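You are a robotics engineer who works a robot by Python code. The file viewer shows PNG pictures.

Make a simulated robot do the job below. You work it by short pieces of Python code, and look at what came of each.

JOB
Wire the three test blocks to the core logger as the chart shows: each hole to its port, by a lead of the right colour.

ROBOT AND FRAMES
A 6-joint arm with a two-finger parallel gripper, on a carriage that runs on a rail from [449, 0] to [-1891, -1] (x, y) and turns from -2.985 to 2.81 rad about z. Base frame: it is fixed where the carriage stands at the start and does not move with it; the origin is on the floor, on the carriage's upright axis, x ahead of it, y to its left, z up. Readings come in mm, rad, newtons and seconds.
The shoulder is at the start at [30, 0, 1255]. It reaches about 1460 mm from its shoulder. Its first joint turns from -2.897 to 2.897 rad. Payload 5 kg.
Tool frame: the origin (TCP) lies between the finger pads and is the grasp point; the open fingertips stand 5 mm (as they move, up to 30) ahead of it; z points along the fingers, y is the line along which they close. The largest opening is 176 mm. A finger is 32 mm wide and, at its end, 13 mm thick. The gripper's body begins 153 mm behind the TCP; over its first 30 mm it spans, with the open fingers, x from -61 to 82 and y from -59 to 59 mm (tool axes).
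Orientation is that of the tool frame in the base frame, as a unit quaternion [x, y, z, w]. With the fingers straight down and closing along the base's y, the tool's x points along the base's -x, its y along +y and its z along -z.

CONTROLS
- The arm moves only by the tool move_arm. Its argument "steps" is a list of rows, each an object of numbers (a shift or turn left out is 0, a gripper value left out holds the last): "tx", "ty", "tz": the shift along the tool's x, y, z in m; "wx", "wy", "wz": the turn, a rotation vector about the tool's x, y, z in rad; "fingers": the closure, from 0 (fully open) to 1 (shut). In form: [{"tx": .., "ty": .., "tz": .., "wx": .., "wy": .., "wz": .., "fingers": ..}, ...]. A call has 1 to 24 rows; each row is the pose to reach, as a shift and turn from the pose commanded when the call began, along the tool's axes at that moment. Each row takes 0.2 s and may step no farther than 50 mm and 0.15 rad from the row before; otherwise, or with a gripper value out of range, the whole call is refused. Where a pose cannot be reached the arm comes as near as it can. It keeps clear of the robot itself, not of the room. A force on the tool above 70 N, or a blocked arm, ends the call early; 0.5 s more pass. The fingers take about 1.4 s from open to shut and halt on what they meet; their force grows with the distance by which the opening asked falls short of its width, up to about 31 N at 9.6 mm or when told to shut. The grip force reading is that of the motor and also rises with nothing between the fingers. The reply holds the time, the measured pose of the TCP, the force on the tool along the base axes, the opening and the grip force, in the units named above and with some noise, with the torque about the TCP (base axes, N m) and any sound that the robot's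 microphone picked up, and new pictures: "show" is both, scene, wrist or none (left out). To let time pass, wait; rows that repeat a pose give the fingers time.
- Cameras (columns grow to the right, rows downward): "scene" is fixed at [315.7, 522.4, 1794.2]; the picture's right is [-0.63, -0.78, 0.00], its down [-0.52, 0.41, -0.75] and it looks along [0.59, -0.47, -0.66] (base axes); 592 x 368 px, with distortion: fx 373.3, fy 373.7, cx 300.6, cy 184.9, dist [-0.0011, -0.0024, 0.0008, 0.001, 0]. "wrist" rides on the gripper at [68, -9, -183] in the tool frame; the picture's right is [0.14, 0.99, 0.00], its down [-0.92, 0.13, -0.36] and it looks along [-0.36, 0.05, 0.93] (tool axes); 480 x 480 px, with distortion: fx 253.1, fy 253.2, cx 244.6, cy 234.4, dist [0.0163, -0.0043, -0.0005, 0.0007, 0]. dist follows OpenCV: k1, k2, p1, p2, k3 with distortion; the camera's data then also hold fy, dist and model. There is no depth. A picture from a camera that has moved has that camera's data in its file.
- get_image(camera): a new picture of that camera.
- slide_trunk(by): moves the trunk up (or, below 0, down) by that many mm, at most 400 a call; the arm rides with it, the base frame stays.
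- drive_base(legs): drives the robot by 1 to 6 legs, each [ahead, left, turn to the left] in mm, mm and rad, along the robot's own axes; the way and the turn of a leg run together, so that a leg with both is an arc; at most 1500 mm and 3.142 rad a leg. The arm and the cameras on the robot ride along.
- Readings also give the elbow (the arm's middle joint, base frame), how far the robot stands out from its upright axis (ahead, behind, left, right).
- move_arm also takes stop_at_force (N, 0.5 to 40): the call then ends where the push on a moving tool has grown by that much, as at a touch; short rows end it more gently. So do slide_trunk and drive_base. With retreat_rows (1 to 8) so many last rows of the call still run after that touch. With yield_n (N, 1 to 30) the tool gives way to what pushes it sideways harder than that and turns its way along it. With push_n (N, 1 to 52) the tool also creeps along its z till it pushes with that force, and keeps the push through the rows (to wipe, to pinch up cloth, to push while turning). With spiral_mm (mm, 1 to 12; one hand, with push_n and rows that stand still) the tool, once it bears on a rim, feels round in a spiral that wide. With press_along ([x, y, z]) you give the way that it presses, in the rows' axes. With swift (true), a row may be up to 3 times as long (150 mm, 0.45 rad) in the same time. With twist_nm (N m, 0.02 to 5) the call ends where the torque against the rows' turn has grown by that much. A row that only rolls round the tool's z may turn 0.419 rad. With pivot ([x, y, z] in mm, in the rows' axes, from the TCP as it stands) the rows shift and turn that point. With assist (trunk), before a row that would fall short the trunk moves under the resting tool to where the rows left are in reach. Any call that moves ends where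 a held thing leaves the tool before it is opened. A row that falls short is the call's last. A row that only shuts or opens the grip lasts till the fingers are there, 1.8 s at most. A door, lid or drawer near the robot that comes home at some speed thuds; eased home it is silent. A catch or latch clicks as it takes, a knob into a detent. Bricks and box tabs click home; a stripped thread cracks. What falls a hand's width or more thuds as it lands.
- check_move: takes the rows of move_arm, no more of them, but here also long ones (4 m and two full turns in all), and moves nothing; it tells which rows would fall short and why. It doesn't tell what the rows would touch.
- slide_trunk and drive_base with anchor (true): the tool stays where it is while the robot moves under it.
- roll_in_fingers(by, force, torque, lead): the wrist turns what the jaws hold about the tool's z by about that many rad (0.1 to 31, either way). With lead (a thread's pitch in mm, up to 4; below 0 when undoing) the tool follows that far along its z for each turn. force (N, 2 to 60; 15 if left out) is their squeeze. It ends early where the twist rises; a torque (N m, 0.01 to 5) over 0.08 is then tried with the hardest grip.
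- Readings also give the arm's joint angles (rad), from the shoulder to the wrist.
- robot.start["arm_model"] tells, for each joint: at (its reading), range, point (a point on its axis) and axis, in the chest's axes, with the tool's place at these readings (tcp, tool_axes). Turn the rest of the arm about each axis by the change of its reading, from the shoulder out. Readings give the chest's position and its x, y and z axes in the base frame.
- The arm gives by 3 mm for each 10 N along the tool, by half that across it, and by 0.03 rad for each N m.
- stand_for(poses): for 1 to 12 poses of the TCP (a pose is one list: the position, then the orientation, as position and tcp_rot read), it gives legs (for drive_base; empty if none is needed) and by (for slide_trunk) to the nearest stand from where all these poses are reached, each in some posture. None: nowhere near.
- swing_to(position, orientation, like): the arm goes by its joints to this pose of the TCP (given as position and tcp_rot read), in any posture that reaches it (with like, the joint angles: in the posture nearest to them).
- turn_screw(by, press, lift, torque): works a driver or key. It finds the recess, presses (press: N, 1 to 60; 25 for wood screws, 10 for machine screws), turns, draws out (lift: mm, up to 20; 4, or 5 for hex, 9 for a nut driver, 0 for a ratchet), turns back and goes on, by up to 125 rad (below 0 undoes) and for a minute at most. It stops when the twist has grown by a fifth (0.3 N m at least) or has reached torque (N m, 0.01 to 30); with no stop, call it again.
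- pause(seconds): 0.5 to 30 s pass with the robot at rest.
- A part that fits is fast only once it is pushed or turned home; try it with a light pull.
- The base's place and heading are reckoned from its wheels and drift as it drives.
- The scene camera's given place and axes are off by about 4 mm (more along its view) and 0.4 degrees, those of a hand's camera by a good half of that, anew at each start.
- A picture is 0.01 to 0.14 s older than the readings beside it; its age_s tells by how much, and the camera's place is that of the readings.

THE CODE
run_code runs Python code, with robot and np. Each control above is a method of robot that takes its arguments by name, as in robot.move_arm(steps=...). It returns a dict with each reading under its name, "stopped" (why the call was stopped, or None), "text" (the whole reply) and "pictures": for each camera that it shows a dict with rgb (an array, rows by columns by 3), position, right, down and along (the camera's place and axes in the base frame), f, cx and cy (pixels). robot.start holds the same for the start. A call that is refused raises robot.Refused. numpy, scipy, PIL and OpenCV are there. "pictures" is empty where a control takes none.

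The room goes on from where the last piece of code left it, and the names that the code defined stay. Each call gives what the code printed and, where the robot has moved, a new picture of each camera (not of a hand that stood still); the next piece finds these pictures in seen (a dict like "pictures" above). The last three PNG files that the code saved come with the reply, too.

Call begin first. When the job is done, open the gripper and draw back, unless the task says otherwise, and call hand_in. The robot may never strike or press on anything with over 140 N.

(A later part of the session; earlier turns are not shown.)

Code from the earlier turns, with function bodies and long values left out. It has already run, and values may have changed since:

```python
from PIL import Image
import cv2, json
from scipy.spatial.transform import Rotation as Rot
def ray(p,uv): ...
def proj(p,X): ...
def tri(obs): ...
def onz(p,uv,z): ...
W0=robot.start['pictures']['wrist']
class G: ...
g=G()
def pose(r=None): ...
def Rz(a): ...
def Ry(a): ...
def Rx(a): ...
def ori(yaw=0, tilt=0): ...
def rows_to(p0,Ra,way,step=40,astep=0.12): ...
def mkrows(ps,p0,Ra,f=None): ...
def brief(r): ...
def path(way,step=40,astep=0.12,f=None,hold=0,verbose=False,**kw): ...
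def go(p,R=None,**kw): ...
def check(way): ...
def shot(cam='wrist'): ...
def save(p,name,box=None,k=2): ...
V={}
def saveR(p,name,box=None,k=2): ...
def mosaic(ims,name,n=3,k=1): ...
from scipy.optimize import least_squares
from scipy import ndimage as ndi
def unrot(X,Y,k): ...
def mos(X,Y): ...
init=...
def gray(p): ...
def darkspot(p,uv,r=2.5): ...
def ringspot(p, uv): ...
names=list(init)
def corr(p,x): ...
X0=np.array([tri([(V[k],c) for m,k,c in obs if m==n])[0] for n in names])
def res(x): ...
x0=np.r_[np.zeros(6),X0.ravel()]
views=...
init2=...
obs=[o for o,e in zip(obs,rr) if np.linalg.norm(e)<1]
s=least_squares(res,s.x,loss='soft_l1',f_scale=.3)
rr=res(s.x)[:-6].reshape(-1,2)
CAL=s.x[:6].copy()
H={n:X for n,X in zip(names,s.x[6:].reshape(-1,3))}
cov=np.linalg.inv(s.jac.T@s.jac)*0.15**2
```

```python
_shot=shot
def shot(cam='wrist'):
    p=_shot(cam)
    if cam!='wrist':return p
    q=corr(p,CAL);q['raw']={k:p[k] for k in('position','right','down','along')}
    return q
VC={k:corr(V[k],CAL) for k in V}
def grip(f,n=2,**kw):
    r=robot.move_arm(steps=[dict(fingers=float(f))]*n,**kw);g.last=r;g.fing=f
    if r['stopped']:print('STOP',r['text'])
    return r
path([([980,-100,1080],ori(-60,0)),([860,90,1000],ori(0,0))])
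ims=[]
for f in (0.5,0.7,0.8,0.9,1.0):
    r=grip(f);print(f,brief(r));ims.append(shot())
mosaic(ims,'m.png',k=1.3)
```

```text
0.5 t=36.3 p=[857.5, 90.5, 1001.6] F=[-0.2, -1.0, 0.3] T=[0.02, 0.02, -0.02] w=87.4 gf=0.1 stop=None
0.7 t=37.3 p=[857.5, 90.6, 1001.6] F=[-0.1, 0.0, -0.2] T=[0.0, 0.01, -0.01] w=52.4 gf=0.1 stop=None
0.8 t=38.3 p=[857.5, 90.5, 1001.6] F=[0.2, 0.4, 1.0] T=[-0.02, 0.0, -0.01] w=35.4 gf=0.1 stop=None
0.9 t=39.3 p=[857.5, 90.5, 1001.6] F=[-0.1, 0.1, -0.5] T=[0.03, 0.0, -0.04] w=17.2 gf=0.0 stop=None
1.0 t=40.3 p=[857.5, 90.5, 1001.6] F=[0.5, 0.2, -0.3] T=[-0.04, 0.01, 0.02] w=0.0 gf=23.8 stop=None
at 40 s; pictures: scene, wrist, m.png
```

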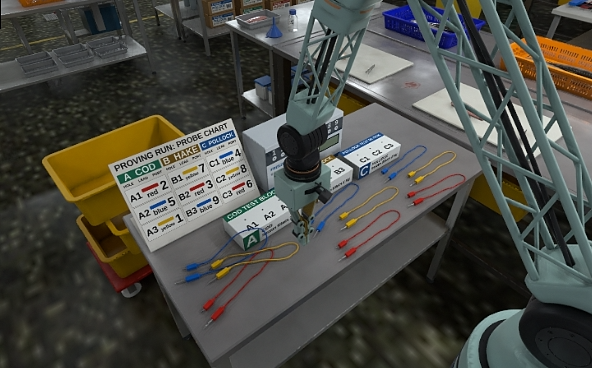

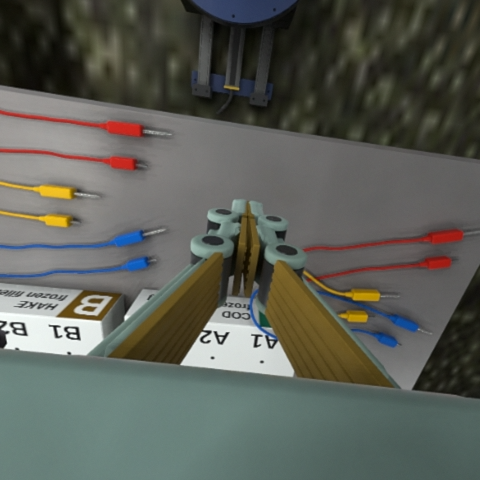

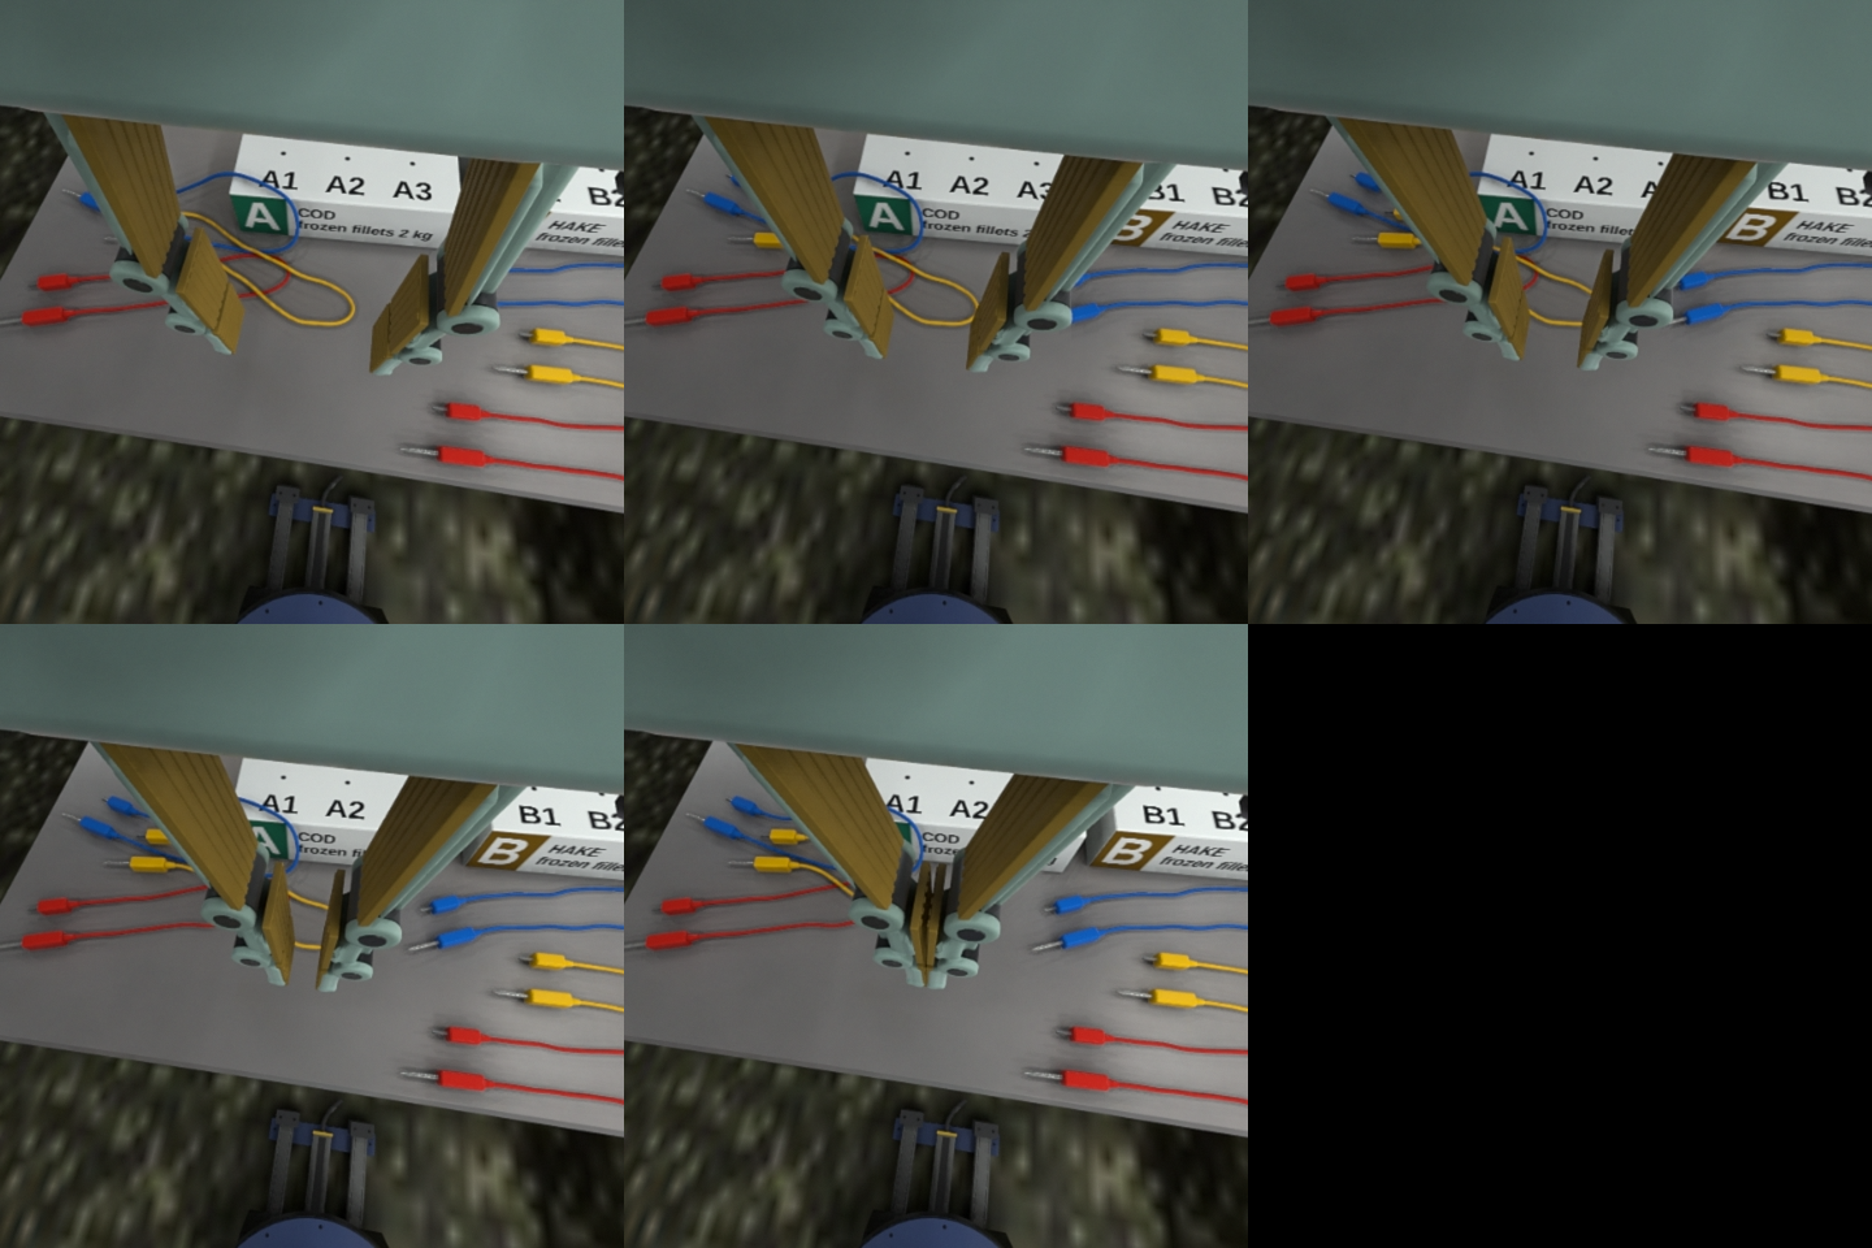

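```python
# camera in tool frame (corrected)
def nominal_cam():
    p=W0;P,R=pose(robot.start)
    return p
def rectify(p,O,U,Vv,ur,vr,s=4):
    us=np.arange(ur[0],ur[1],1/s);vs=np.arange(vr[0],vr[1],1/s)
    uu,vv=np.meshgrid(us,vs)
    X=np.array(O,float)+uu.reshape(-1,1)*np.array(U)+vv.reshape(-1,1)*np.array(Vv)
    Xc=X-p['position'];c=np.stack([Xc@p['right'],Xc@p['down'],Xc@p['along']],1)
    z=np.maximum(c[:,2],1e-3);x=c[:,0]/z;y=c[:,1]/z;r2=np.minimum(x*x+y*y,4);k1,k2,p1,p2,k3=p['dist']
    f=1+k1*r2+k2*r2*r2
    xd=x*f+2*p1*x*y+p2*(r2+2*x*x);yd=y*f+p1*(r2+2*y*y)+2*p2*x*y
    mx=(xd*p['f']+p['cx']).reshape(uu.shape).astype(np.float32);my=(yd*p['fy']+p['cy']).reshape(uu.shape).astype(np.float32)
    return cv2.remap(p['rgb'],mx,my,cv2.INTER_CUBIC)
def grid(im,ur,vr,s,step=10,lab=lambda u:u,labv=lambda v:v,alpha=.25):
    o=im.copy()
    for u in range(int(np.ceil(ur[0]/step))*step,int(ur[1]),step):
        x=int(round((u-ur[0])*s));cv2.line(o,(x,0),(x,im.shape[0]),(255,255,255),1)
    for v in range(int(np.ceil(vr[0]/step))*step,int(vr[1]),step):
        y=int(round((v-vr[0])*s));cv2.line(o,(0,y),(im.shape[1],y),(255,255,255),1)
    o=cv2.addWeighted(o,alpha,im,1-alpha,0)
    for u in range(int(np.ceil(ur[0]/step))*step,int(ur[1]),step):
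        x=int(round((u-ur[0])*s));cv2.putText(o,str(lab(u)),(x+1,12),0,.4,(0,255,0),1,cv2.LINE_AA)
    for v in range(int(np.ceil(vr[0]/step))*step,int(vr[1]),step):
        y=int(round((v-vr[0])*s));cv2.putText(o,str(labv(v)),(1,y-2),0,.4,(0,255,0),1,cv2.LINE_AA)
    return o
P,R=pose()
out=[]
for i in (2,3):
    im=rectify(ims[i],P+R[:,0]*16,R[:,1],R[:,2],(-70,70),(-110,50),5);out.append(grid(im,(-70,70),(-110,50),5))
Image.fromarray(np.hstack(out)).save('f.png')
grip(0.9)
go([860,90,905],ori(0,0))
r=go([860,90,870],step=3,stop_at_force=3);print(r['text'])
r=robot.pause(seconds=.5);print(brief(r));g.last=r
r=go(g.cp+[0,0,20]);print(brief(r))
```

```text
STOP t=44.9 p=[858.1, 90.9, 878.9] F=[-0.7, 0.2, -0.2] T=[-0.02, 0.01, 0.0] w=18.1 gf=0.0 stop=stopped in row 11: the force on the tool changed by as much as was asked; the commanded pose now lies on the row's line, as far along as the tool got
time_s: 44.9
position: [858.1, 90.9, 878.9]
tcp_rot: [-0.002, 1.0, -0.001, 0.002]
contact_force: [-0.7, 0.2, -0.2]
ft_torque: [-0.02, 0.01, 0.0]
gripper_width: 18.1
grip_force: 0.0
joint angles: [-0.159, 0.799, 0.0, 2.25, -0.024, 0.089, 0.178]
elbow: [771.1, 78.4, 1676.9]
joints allow a turn about the tool's z of: [2.967, -3.316]
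trunk travel left (down, up): [-222.0, 128.0]
robot x, y, heading: [250.1, -0.2, 0.002]
stands out: [669.0, 2372.0, 356.0, 247.0]
chest position: [249.5, -0.1, 1255.8]
chest axes: [[1.0, -0.0015, 0.0], [0.0015, 1.0, 0.0], [0.0, 0.0, 1.0]]
stopped in row 11: the force on the tool changed by as much as was asked; the commanded pose now lies on the row's line, as far along as the tool got
t=45.4 p=[856.1, 90.2, 878.5] F=[0.1, -0.1, 0.8] T=[0.0, -0.02, -0.02] w=18.1 gf=0.0 stop=None
t=46.1 p=[858.6, 91.0, 897.7] F=[0.3, 0.0, -0.4] T=[0.02, 0.05, 0.05] w=18.1 gf=0.1 stop=None
at 46 s; pictures: scene, wrist, f.png
```

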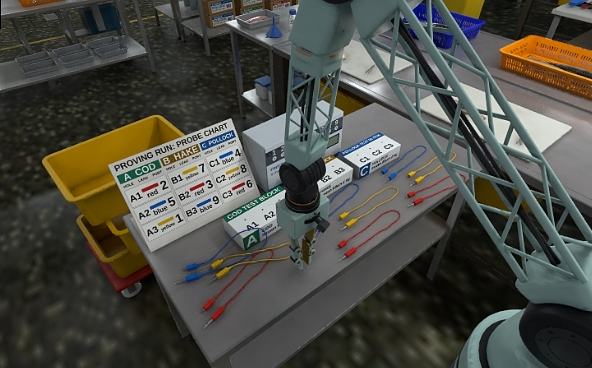

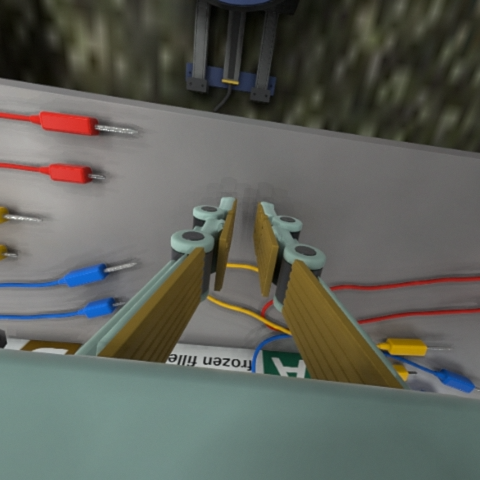

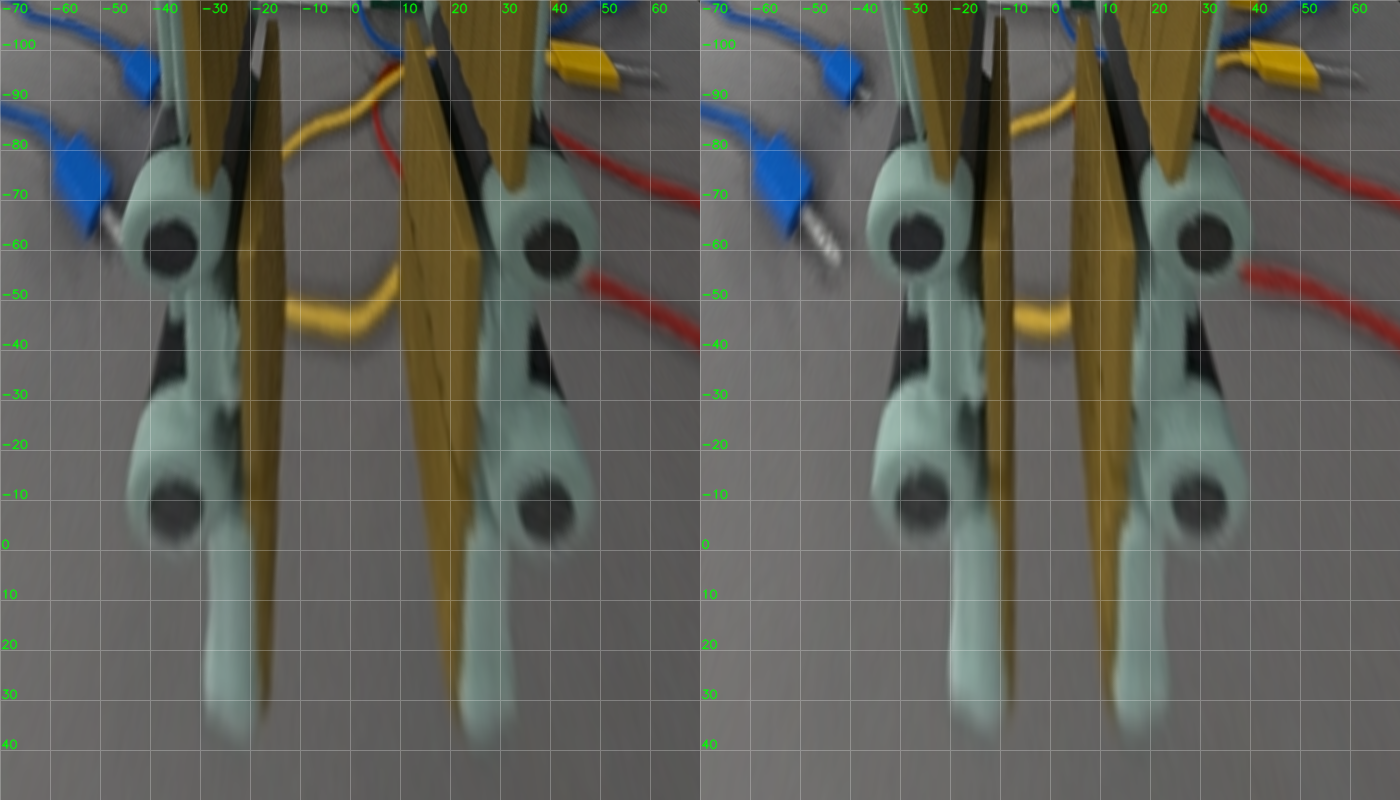

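```python
def top(p,c,half,z=860,s=4,step=10):
    # picture up = +x, right = -y
    hx,hy=half if hasattr(half,'__len__') else (half,half)
    ur=(-c[1]-hy,-c[1]+hy);vr=(-c[0]-hx,-c[0]+hx)
    im=rectify(p,[0,0,z],[0,-1,0],[-1,0,0],ur,vr,s)
    return grid(im,ur,vr,s,step,lambda u:-u,lambda v:-v,alpha=.12)
go([870,60,980],ori(0,0));grip(0.4)
r=go([870,-90,905],ori(0,0),hold=2);a=shot();print(brief(r),r['joint angles'])
r=go([900,-90,920],ori(0,25),hold=2);b=shot();print(brief(r),r['joint angles'])
Image.fromarray(np.hstack([top(a,(860,-90),(90,80),860,5),top(b,(860,-90),(90,80),860,5)])).save('t.png')
mosaic([a,b],'m.png',2,2)
```

```text
t=50.2 p=[868.2, -90.2, 904.9] F=[-0.3, 0.4, 1.0] T=[-0.05, -0.04, 0.0] w=106.0 gf=0.0 stop=None [0.155, 0.759, 0.0, 2.225, 0.056, 0.161, -0.209]
t=51.1 p=[876.8, -91.0, 908.5] F=[-0.8, -0.7, 0.6] T=[-0.01, 0.0, 0.01] w=106.0 gf=0.1 stop=None [0.154, 0.747, 0.0, 2.279, 0.276, 0.028, -0.429]
at 51 s; pictures: scene, wrist, t.png, m.png
```

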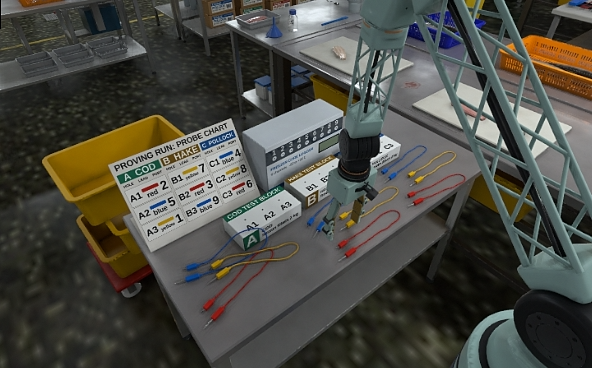

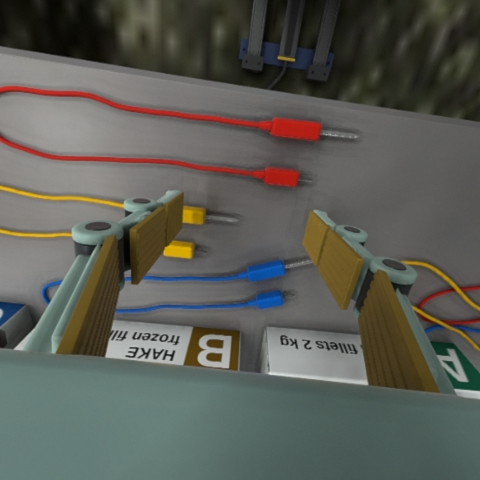

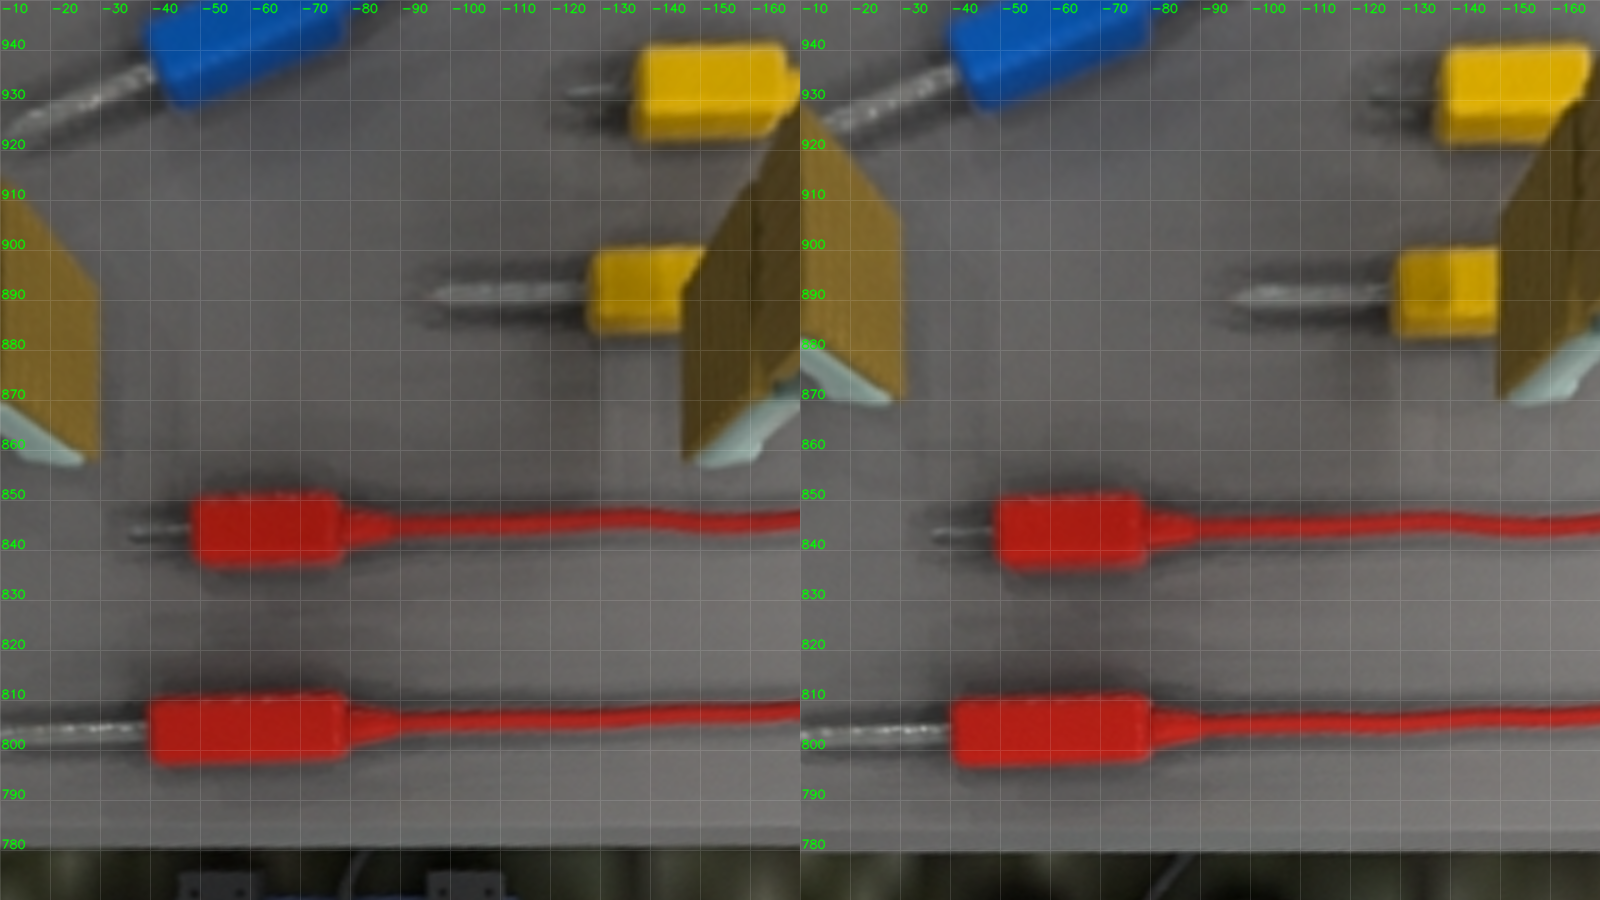

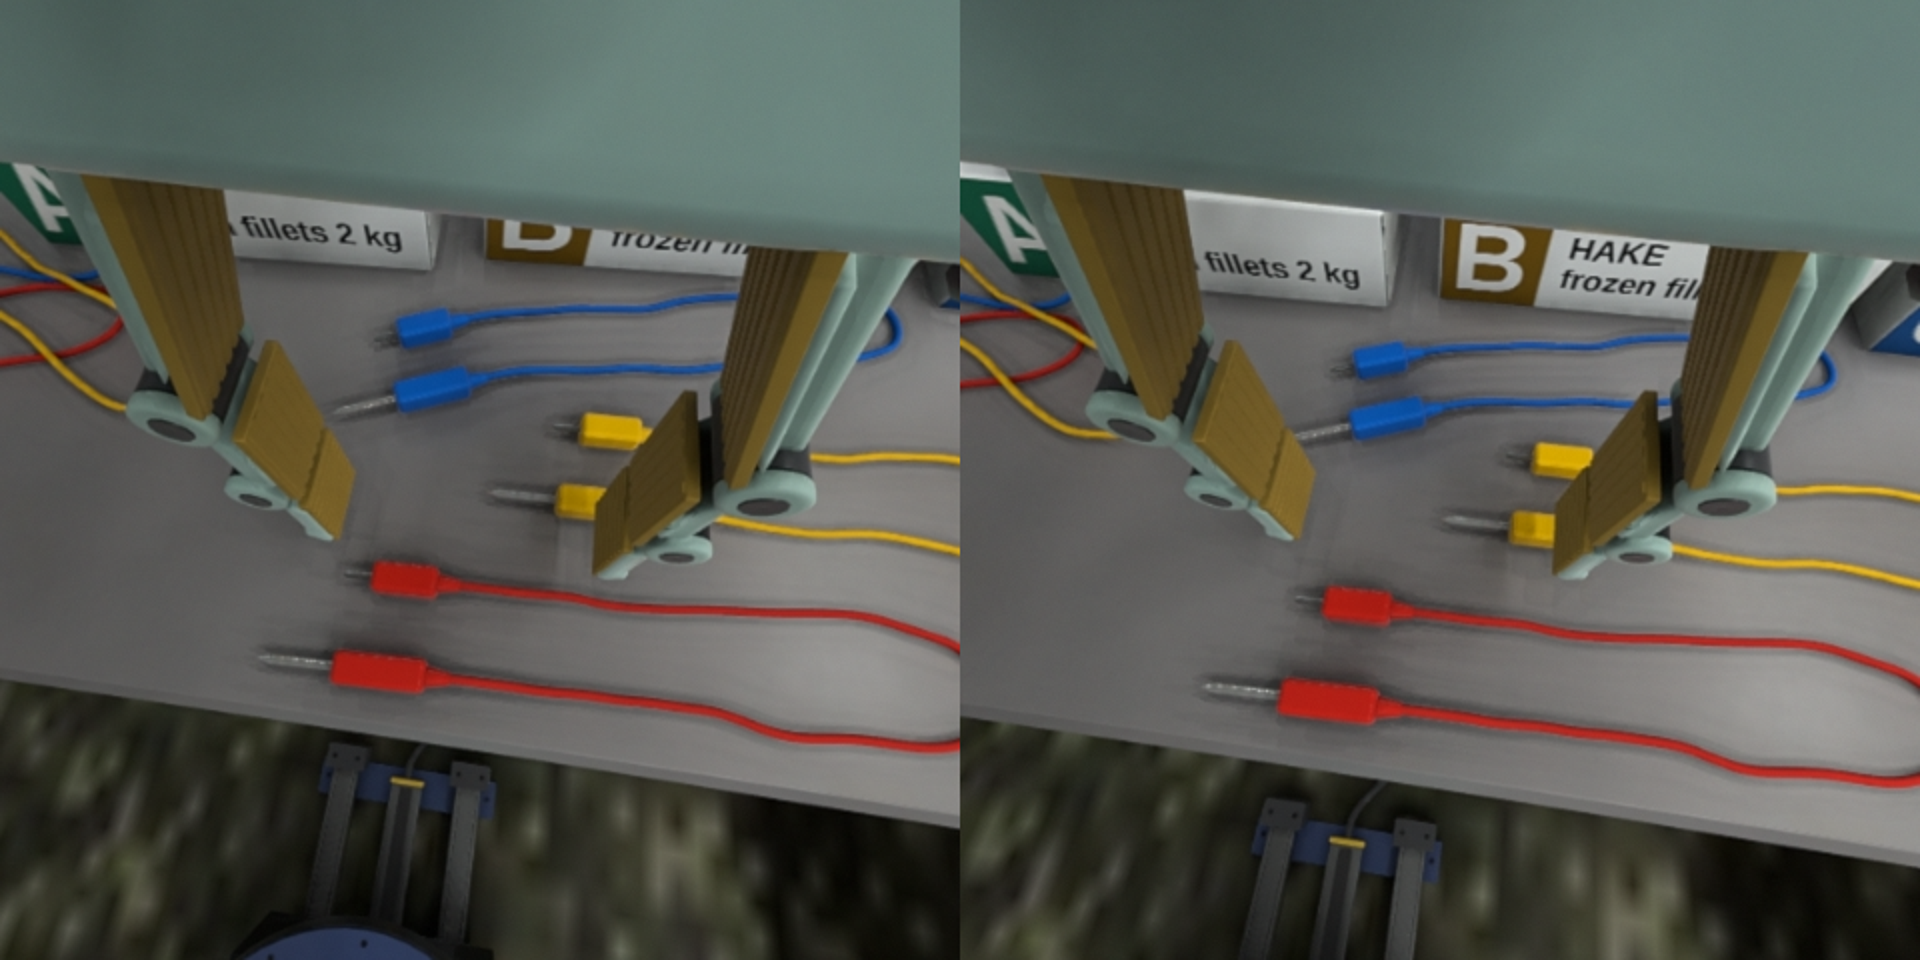

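```python
print(g.last['text'])
AM=robot.start['arm_model']
JI=[0,1,3,4,5,6]
def fk(q,chest):
    R=np.eye(3);t=np.zeros(3);pts=[]
    for i in JI:
        a=np.array(AM['axis'][i]);a=a/np.linalg.norm(a);p=np.array(AM['point'][i])
        Ri=Rot.from_rotvec(a*(q[i]-AM['at'][i])).as_matrix()
        pts.append(R@p+t+chest)
        t=t+R@(p-Ri@p);R=R@Ri
    return R@np.array(AM['tcp'])+t+chest,R@np.array(AM['tool_axes']).T,pts
def ik(p,R,q0,chest):
    q0=np.array(q0,float)
    def f(x):
        q=q0.copy();q[JI]=x;P,RR,_=fk(q,chest)
        return np.r_[(P-p)/300,Rot.from_matrix(RR.T@R).as_rotvec()]
    s=least_squares(f,q0[JI],method='lm');q=q0.copy();q[JI]=s.x
    return q,np.abs(s.fun).max()
print(fk(g.last['joint angles'],np.array(g.last['chest position']))[:2],pose())
qs=np.array([0.2,.7,0,1.9,0,.5,-.2])
tests={'probe pick near':([805,-60,880],ori(90,-45)),'probe pick R':([900,-480,880],ori(90,-45)),'probe pick L':([1020,370,880],ori(90,-45)),
'plug pick':([845,-60,880],ori(90,20)),'plug pick L':([1060,370,880],ori(90,20)),'plug ins':([1175,-200,1015],ori(0,20)),'plug ins0':([1175,-200,1015],ori(0,0)),'probe ins':([1090,-200,960],ori(0,45)),
'probe ins-45':([1090,-200,960],ori(-45,45)),'probe ins-90':([1090,-200,960],ori(-90,45)),'look':([860,-60,950],ori(0,0))}
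tests['probe pick near']=([805,-60,880],ori(-90,-45));tests['probe pick R']=([900,-480,880],ori(-90,-45));tests['probe pick L']=([1020,370,880],ori(-90,-45))
for ch in ([250,0,1255],[250,0,1040],[100,0,1040],[0,0,1040]):
    print(ch)
    for n,(p,R) in tests.items():
        q,e=ik(np.array(p),R,qs,np.array(ch,float));print('  ',n,q,round(e,4))
```

```text
time_s: 51.1
position: [876.8, -91.0, 908.5]
tcp_rot: [0.001, 0.999, -0.002, 0.045]
contact_force: [-0.8, -0.7, 0.6]
ft_torque: [-0.01, 0.0, 0.01]
gripper_width: 106.0
grip_force: 0.1
joint angles: [0.154, 0.747, 0.0, 2.279, 0.276, 0.028, -0.429]
elbow: [749.5, -71.8, 1701.2]
out of reach, approached as far as the arm can: row 2 (row 2: the arm can't take that pose from this posture; short by 10.0 mm and 0.122 rad)
joints allow a turn about the tool's z of: [4.538, -2.793]
trunk travel left (down, up): [-222.0, 128.0]
robot x, y, heading: [250.0, -0.2, 0.002]
stands out: [673.0, 2372.0, 355.0, 247.0]
chest position: [249.6, -0.3, 1255.8]
chest axes: [[1.0, -0.0016, -0.0001], [0.0016, 1.0, 0.0001], [0.0001, -0.0001, 1.0]]
(array([875.69, -90.23, 908.04]), array([[-1.  ,  0.  ,  0.09],
       [ 0.  ,  1.  , -0.01],
       [-0.09, -0.01, -1.  ]])) (array([876.8, -91. , 908.5]), array([[-1.  ,  0.  ,  0.09],
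       [ 0.  ,  1.  , -0.  ],
       [-0.09, -0.  , -1.  ]]))
[250, 0, 1255]
   probe pick near [ 0.51  0.97  0.    2.18  1.06  0.78 -0.01] 0.0
   probe pick R [0.86 1.19 0.   1.28 0.5  1.35 0.43] 0.0
   probe pick L [-0.18  1.02  0.    1.84  1.46  0.77  0.4 ] 0.0
   plug pick [ 0.3   0.83  0.    2.23  1.09  0.38 -2.95] 0.0
   plug pick L [-0.32  0.97  0.    1.69  0.75  0.5  -1.92] 0.0
   plug ins [ 0.25  0.79  0.    1.72  0.29  0.3  -0.51] 0.0
   plug ins0 [ 0.22  0.9   0.    1.4   0.    0.85 -0.22] 0.0
   probe ins [ 0.34  0.83  0.    2.2  -0.38 -0.68  0.06] 0.0
   probe ins-45 [ 0.05  0.85  0.    2.12  0.88 -0.66 -0.19] 0.0
   probe ins-90 [-0.04  0.95  0.    1.71 -1.11  0.91  2.53] 0.0
   look [ 0.1   0.68  0.    2.26  0.    0.21 -0.1 ] 0.0
[250, 0, 1040]
   probe pick near [0.51 0.61 0.   2.21 0.84 0.98 0.34] 0.0
   probe pick R [0.86 0.95 0.   1.31 0.48 1.53 0.53] 0.0
   probe pick L [-0.18  0.73  0.    1.86  1.21  0.84  0.76] 0.0
   plug pick [ 0.3   0.48  0.    2.2   0.57  0.65 -2.36] 0.0
   plug pick L [-0.32  0.72  0.    1.65  0.51  0.72 -1.63] 0.0
   plug ins [ 0.25  0.58  0.    1.6   0.14  0.63 -0.35] 0.0
   plug ins0 [ 0.22  0.73  0.    1.25  0.    1.16 -0.22] 0.0
   probe ins [ 0.34  0.5   0.    2.16 -0.73 -0.36  0.46] 0.0
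   probe ins-45 [ 0.05  0.53  0.    2.08  1.38 -0.5  -0.78] 0.0
   probe ins-90 [-0.04  0.7   0.    1.68 -0.95  1.06  2.23] 0.0
   look [ 0.1   0.35  0.    2.15  0.    0.64 -0.1 ] 0.0
[100, 0, 1040]
   probe pick near [0.41 0.72 0.   1.9  0.82 1.08 0.55] 0.0
   probe pick R [0.75 1.13 0.   0.88 0.55 1.7  0.73] 0.0
   probe pick L [-0.15  0.89  0.    1.46  1.02  0.96  1.03] 0.0
   plug pick [ 0.24  0.62  0.    1.87  0.48  0.79 -2.18] 0.0
   plug pick L [-0.27  0.91  0.    1.21  0.41  0.96 -1.53] 0.0
   plug ins [ 0.21  0.8   0.    1.15  0.1   0.85 -0.26] 0.0
   plug ins0 [ 0.19  1.08  0.    0.51  0.    1.56 -0.19] 0.0
   probe ins [ 0.27  0.64  0.    1.83 -1.12 -0.21  0.92] 0.0
   probe ins-45 [ 0.04  0.68  0.    1.72 -1.39  0.51  1.94] 0.0
   probe ins-90 [-0.04  0.9   0.    1.23 -0.86  1.21  2.01] 0.0
   look [ 0.08  0.52  0.    1.82  0.    0.8  -0.08] 0.0
[0, 0, 1040]
   probe pick near [0.36 0.81 0.   1.66 0.8  1.16 0.69] 0.0
   probe pick R [0.69 1.43 0.   0.16 0.65 2.01 1.02] 0.0077
   probe pick L [-0.14  1.03  0.    1.12  0.91  1.09  1.22] 0.0
   plug pick [ 0.21  0.73  0.    1.62  0.44  0.91 -2.07] 0.0
   plug pick L [-0.24  1.1   0.    0.78  0.36  1.2  -1.45] 0.0
   plug ins [ 0.19  1.02  0.    0.67  0.07  1.11 -0.21] 0.0
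   plug ins0 [ 0.17  1.24  0.    0.16  0.    1.61 -0.17] 0.1295
   probe ins [ 0.24  0.75  0.    1.58  1.32  0.17 -1.48] 0.0
   probe ins-45 [ 0.04  0.81  0.    1.44 -1.14  0.56  1.65] 0.0
   probe ins-90 [-0.03  1.1   0.    0.78 -0.8   1.38  1.82] 0.0
   look [ 0.07  0.65  0.    1.57  0.    0.93 -0.07] 0.0
at 51 s; pictures: none, as the robot has not moved
```

```python
def sync():
    g.cp,g.cR=pose()
def chest(): return np.array(g.last['chest position'],float)
def simul(way,verbose=True):
    ps=rows_to(g.cp,g.cR,way,40,.12);q=np.array(g.last['joint angles'],float);Q=[];E=0
    for p,R in ps:
        q,e=ik(p,R,q,chest());Q.append(q);E=max(E,e)
    Q=np.array(Q);rg=np.array(AM['range'])
    ok=E<1e-3 and (Q[:,JI]>rg[JI,0]+.03).all() and (Q[:,JI]<rg[JI,1]-.03).all() and np.abs(Q[:,5]).min()>.15
    if verbose or not ok:print('sim ok' if ok else 'SIM BAD','min',Q.min(0),'max',Q.max(0),E)
    return ok
def path(way,step=40,astep=0.12,f=None,hold=0,verbose=False,sim=True,**kw):
    if sim and not simul(way,False): raise RuntimeError('path not feasible')
    ps=rows_to(g.cp,g.cR,way,step,astep)
    ps+= [ps[-1]]*hold
    for i in range(0,len(ps),24):
        ch=ps[i:i+24]
        r=robot.move_arm(steps=mkrows(ch,g.cp,g.cR,f),**kw)
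        g.last=r
        if verbose: print(r['text'])
        ex=extra(r)
        if ex: print('  >>',ex)
        if r['stopped'] or 'out of reach' in r['text']:
            sync();r['halt']=True
            if 'stop_at_force' not in kw: raise RuntimeError('halted '+brief(r))
            return r
        g.cp,g.cR=ch[-1]
    r['halt']=False
    return r
STD=('time_s','position','tcp_rot','contact_force','ft_torque','gripper_width','grip_force','joint angles','elbow','joints allow','trunk travel','robot x','stands out','chest ')
def extra(r): return ' | '.join(l for l in r['text'].split('\n') if not l.startswith(STD))
sync()
go([880,-90,1000],ori(0,0),sim=False)
r=robot.slide_trunk(by=-205,anchor=True);print(r['text']);g.last=r;sync()
```

```text
time_s: 56.0
position: [878.5, -89.3, 999.7]
tcp_rot: [0.0, 1.0, -0.001, 0.0]
contact_force: [0.0, -0.2, -0.1]
ft_torque: [-0.02, -0.03, 0.01]
gripper_width: 106.0
grip_force: 0.0
joint angles: [0.147, 0.333, 0.0, 2.066, -0.003, 0.742, -0.145]
elbow: [533.0, -36.9, 1647.3]
trunk travel left (down, up): [-17.0, 333.0]
robot x, y, heading: [250.1, -0.2, 0.002]
stands out: [692.0, 2372.0, 356.0, 247.0]
chest position: [249.5, -0.1, 1049.8]
chest axes: [[1.0, -0.0015, 0.0001], [0.0015, 1.0, 0.0], [-0.0001, 0.0, 1.0]]
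at 56 s; pictures: scene, wrist
```

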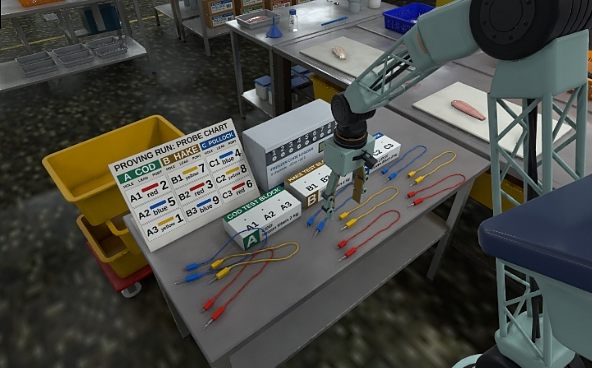

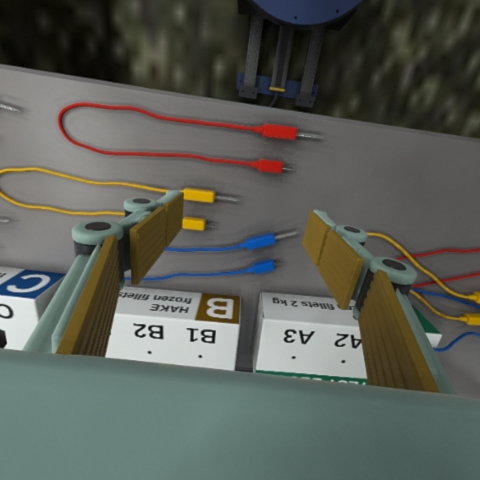

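```python
from scipy.spatial import ConvexHull
def cscore(p,col):
    I=p['rgb'].astype(np.float32);R,Gc,B=I[...,0],I[...,1],I[...,2]
    if col=='red': return R-(Gc+B)/2
    if col=='blue': return B-R
    return (R+Gc)/2-B*1.0
def fastproj(p,X):
    Xc=np.atleast_2d(X)-p['position'];z=Xc@p['along'];x=Xc@p['right']/z;y=Xc@p['down']/z
    r2=x*x+y*y;k1,k2,p1,p2,k3=p['dist'];f=1+k1*r2+k2*r2*r2
    return np.stack([(x*f+2*p1*x*y+p2*(r2+2*x*x))*p['f']+p['cx'],(y*f+p1*(r2+2*y*y)+2*p2*x*y)*p['fy']+p['cy']],1)
# end frame: origin at centre of the handle's front face, x along the tip, z up
def boxpts(L,w,h,c=1.0):
    P=[]
    for x,sx in((0,1),(-L,-1)):
        for sy in(1,-1):
            for sz in(1,-1):
                P+= [[x,sy*(w/2-c),sz*(h/2-c)],[x-sx*c,sy*w/2,sz*(h/2-c)],[x-sx*c,sy*(w/2-c),sz*h/2]]
    return np.array(P)
def hullpts(p,X):
    u=fastproj(p,X);return u[ConvexHull(u).vertices]
def edgepts(p,S,X,O,Rr,L,rng=4,excl=None,minc=25):
    hp=hullpts(p,X);out=[]
    rel=fastproj(p,np.array([O+Rr[:,0]*t for t in np.linspace(-L,-L-12,5)]+[O+Rr[:,0]*t for t in np.linspace(0,10,5)]))
    sc=p['f']/((O-p['position'])@p['along'])
    for a,b in zip(hp,np.roll(hp,-1,0)):
        l=np.linalg.norm(b-a)
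        if l<3:continue
        t=(b-a)/l;n=np.array([t[1],-t[0]])
        for s_ in np.arange(1,l-.9,1.):
            c=a+t*s_
            if np.linalg.norm(rel[:5]-c,axis=1).min()<4.5*sc or np.linalg.norm(rel[5:]-c,axis=1).min()<2.5*sc:continue
            d=np.arange(-rng-1.5,rng+1.51,.25);pts=c+d[:,None]*n
            if pts.min()<1 or pts.max()>478:continue
            if excl is not None and ndi.map_coordinates(excl,pts.T[::-1],order=0)[len(d)//2-6:len(d)//2+9].any():continue
            v=ndi.map_coordinates(S,pts.T[::-1],order=1);gr=v[:-8]-v[8:]
            i=gr.argmax()
            if gr[i]<minc or i in(0,len(gr)-1):continue
            w=np.clip(gr-gr[i]*.6,0,None)*(np.abs(np.arange(len(gr))-i)<6)
            out.append(c+n*((d[4:-4]*w).sum()/w.sum()))
    return np.array(out).reshape(-1,2)
def sdist(hp,E):
    a=hp;b=np.roll(hp,-1,0);t=b-a;t/=np.linalg.norm(t,axis=1)[:,None];n=np.stack([t[:,1],-t[:,0]],1)
    return ((E[:,None]-a[None])*n[None]).sum(2).max(1)
def fitmulti(ps,col,x0):
    x=np.array(x0,float)
    def mod(x):
        Rr=Rz(x[3]);return x[:3]+boxpts(*x[4:7])@Rr.T,Rr
    for rng in(4,3,2):
        X,Rr=mod(x);Es=[edgepts(p,cscore(p,col),X,x[:3],Rr,x[4],rng) for p in ps]
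        f=lambda x:np.concatenate([sdist(hullpts(p,mod(x)[0]),E) for p,E in zip(ps,Es)])
        s=least_squares(f,x,loss='soft_l1',f_scale=.3);x=s.x
    return x,s.fun.std(),[len(E) for E in Es]
c_=shot()
print(fitmulti([a,b,c_,VC['i'],VC['l'],VC['g']],'red',[803.5,-40,857,91,40,14,14]))
print(fitmulti([a,b,c_,VC['i'],VC['l'],VC['g'],VC['k']],'red',[843.5,-48,857,91,30,14,14]))
print(fitmulti([a,b,c_,VC['c'],VC['d'],VC['l'],VC['g'],VC['k'],VC['e']],'blue',[935,-42,857,110,40,14,14]))
print(fitmulti([VC['b'],VC['c'],VC['a'],VC['i'],VC['g'],VC['k'],VC['e']],'yellow',[931,-137,857,90,30,14,14]))
```

```text
(array([803.53, -40.81, 855.81,  92.03,  38.96,  13.22,  12.11]), np.float64(0.46410153742939264), [95, 96, 67, 71, 68, 24])
(array([843.48, -49.32, 859.93,  91.98,  29.29,  13.84,   2.  ]), np.float64(0.44203899049368334), [65, 68, 49, 48, 41, 21, 29])
(array([937.62, -42.05, 857.61, 113.26,  37.87,  11.94,  13.08]), np.float64(0.4911960804407925), [76, 75, 55, 76, 63, 56, 31, 43, 53])
(array([ 932.46, -138.85,  856.9 ,   91.52,   29.58,   13.12,    7.93]), np.float64(0.4832957179779591), [56, 60, 43, 41, 26, 23, 27])
at 56 s; pictures: none, as the robot has not moved
```

```python
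ZT=850.5;ZA=857.0;TIPZ=28.0
DIM={'probe':(38.5,13,13,33),'plug':(29,13,13,13)}
def fw(w): return 1-w/176
def camR(p): return np.stack([p['right'],p['down'],p['along']],1)
# mount: camera in tool frame
r=robot.pause(seconds=.5);g.last=r;p=shot();P,R=pose()
CT=R.T@(p['position']-P);CR=R.T@camR(p);print(CT,CR)
def toolof(p):
    R=camR(p)@CR.T;return p['position']-R@CT,R
def fingermask(p,w,grow=1):
    P,R=toolof(p);m=np.zeros((480,480),np.uint8)
    for sg in(1,-1):
        for (z0,z1,y0,y1) in((-5,28,0,13),(-72,0,1,30),(-150,-60,6,45)):
            X=np.array([[x,1.5+sg*(w/2+y),z] for x in(-17,18) for y in(y0,y1) for z in(z0,z1)])@R.T+P
            cv2.fillConvexPoly(m,np.round(hullpts(p,X)).astype(np.int32),1)
    return m
def locate(p,col,kind,O,yaw,w=None,z=ZA,rngs=(6,4,2.5,2)):
    L,wd,h,nl=DIM[kind];B=boxpts(L,wd,h);x=np.array([O[0],O[1],yaw],float);S=cscore(p,col)
    ex=fingermask(p,w) if w is not None else None
    mod=lambda x:np.array([x[0],x[1],z])+B@Rz(x[2]).T
    for rng in rngs:
        E=edgepts(p,S,mod(x),np.array([x[0],x[1],z]),Rz(x[2]),L,rng,ex)
        x0=x.copy()
        s=least_squares(lambda x:np.r_[sdist(hullpts(p,mod(x)),E),(x-x0)*.02],x,loss='soft_l1',f_scale=.4);x=s.x
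    return np.array([x[0],x[1],z]),x[2],(round(s.fun.std(),2),len(E))
def overlay(p,c,half=45,k=8,ends=(),pts=(),flip=True):
    c=np.round(c).astype(int);x0,y0=c-half
    im=cv2.warpAffine(p['rgb'],np.array([[k,0,(-x0+.5)*k-.5],[0,k,(-y0+.5)*k-.5]],float),(2*half*k,2*half*k),flags=cv2.INTER_CUBIC)
    T=lambda u:tuple(np.round((np.array(u)-[x0,y0]+.5)*k-.5).astype(int).tolist())
    for kind,O,Rr in ends:
        L,wd,h,nl=DIM[kind];hp=hullpts(p,O+boxpts(L,wd,h)@Rr.T)
        cv2.polylines(im,[np.array([T(u) for u in hp])],True,(0,255,0),1)
        cv2.drawMarker(im,T(fastproj(p,O+Rr[:,0]*nl)[0]),(0,255,0),cv2.MARKER_CROSS,9,1)
    for u in pts:
        u=np.array(u,float)
        if len(u)==3:u=fastproj(p,u)[0]
        cv2.drawMarker(im,T(u),(255,0,255),cv2.MARKER_TILTED_CROSS,9,1)
    return im[::-1,::-1].copy() if flip else im
def show(ims,name='o.png'):
    h=max(i.shape[0] for i in ims)
    Image.fromarray(np.hstack([np.pad(i,((0,h-i.shape[0]),(0,0),(0,0))) for i in ims])).save(name)
def pickpose(kind,O,yaw,clr=1.5,tilt=None,s=None):
    d=Rz(yaw)[:,0]
    if kind=='probe': R=ori(yaw-180,-(tilt or 50));xc=-16;s=s or 27
    else: R=ori(yaw,tilt if tilt is not None else 12);xc=16;s=s or 35
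    C=np.array([O[0],O[1],O[2]-6.5+clr])-d*s
    return C-R@np.array([xc,g.yoff,TIPZ]),R
g.yoff=1.5
def exact(p,R,n=2,tol=.4):
    for i in range(n):
        P,RR=pose()
        if np.linalg.norm(P-p)<tol and np.linalg.norm(Rot.from_matrix(RR.T@R).as_rotvec())<.005:break
        sync();go(p,R,hold=1,sim=False)
O,yaw=np.array([937.6,-42,ZA]),113
P,R=pickpose('probe',O,yaw)
path([([900,-70,1000],ori(-67,0)),(P+[0,0,45],R)],f=fw(60),hold=2)
p=shot();O,yaw,q=locate(p,'blue','probe',O,yaw,60);print(O,yaw,q,brief(g.last))
show([overlay(p,proj(p,O),50,7,[('probe',O,Rz(yaw))])])
```

```text
[  66.31   -9.99 -179.79] [[ 0.14 -0.92 -0.36]
 [ 0.99  0.13  0.05]
 [ 0.   -0.36  0.93]]
  >> mean force: [0.73, 0.1, 0.27]
[939.38 -40.33 857.  ] 113.17072253725199 (np.float64(0.22), 72) t=60.6 p=[950.3, -78.9, 926.2] F=[-0.5, -0.1, 0.0] T=[0.0, 0.01, 0.02] w=60.0 gf=0.1 stop=None
at 61 s; pictures: scene, wrist, o.png
```

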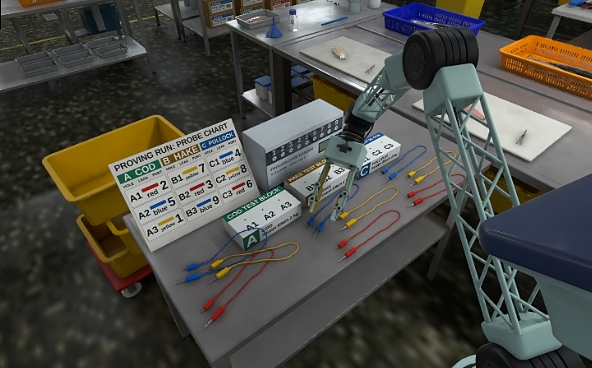

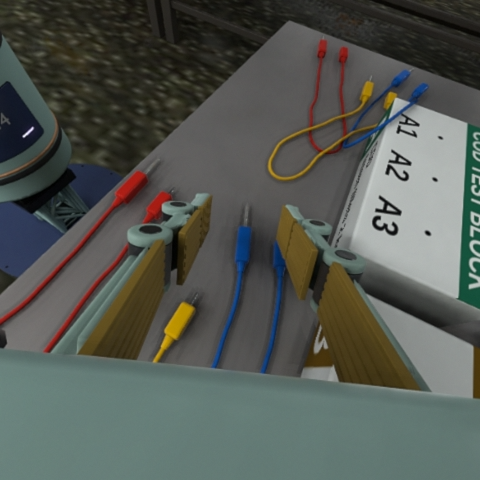

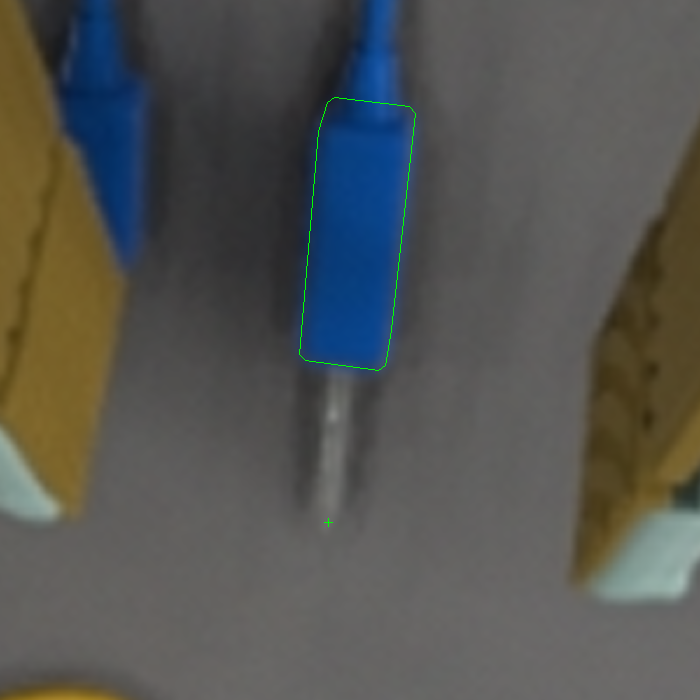

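```python
def look():
    r=robot.move_arm(steps=[dict(tx=0.)],show='wrist');g.last=r
    p=dict(r['pictures']['wrist']);q=corr(p,CAL);q['raw']={k:p[k] for k in('position','right','down','along')};q['tool']=pose(r);q['w']=r['gripper_width']
    return q
def rel(p):
    P,R=p['tool'];raw=p['raw']
    return R.T@(raw['position']-P),Rot.from_matrix(R.T@camR(raw)).as_rotvec()*1000
for i in range(3):
    p=look();print(rel(p),p['tool'][0],g.last['tcp_rot'])
P,R=pickpose('probe',O,yaw)
exact(P+[0,0,20],R);grip(fw(32))
for i in range(2):
    p=look();print(rel(p),p['tool'][0],g.last['tcp_rot'])
print(P+[0,0,20],Rot.from_matrix(R).as_quat())
print(locate(p,'blue','probe',O,yaw,32))
```

```text
(array([  66.49,   -8.93, -182.53]), array([-307.9 , -262.84, 1415.8 ])) [950.3 -78.9 926.2] [0.502, 0.755, 0.232, -0.352]
(array([  66.2 ,   -8.74, -182.58]), array([-305.42, -262.61, 1414.52])) [950.3 -78.9 926.2] [0.503, 0.755, 0.232, -0.351]
(array([  66.2 ,   -8.74, -182.58]), array([-305.45, -262.82, 1414.46])) [950.3 -78.9 926.2] [0.503, 0.755, 0.232, -0.351]
(array([  66.39,   -9.76, -182.08]), array([-304.31, -266.14, 1415.17])) [954.8 -76.1 902.1] [0.498, 0.759, 0.231, -0.349]
(array([  66.36,   -9.67, -182.11]), array([-304.27, -266.11, 1415.18])) [954.8 -76.1 902.1] [0.498, 0.759, 0.231, -0.349]
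[953.02 -76.01 902.25] [ 0.5   0.76  0.23 -0.35]
(array([938.68, -40.97, 857.  ]), np.float64(113.05456745843442), (np.float64(0.22), 80))
at 64 s; pictures: scene, wrist
```

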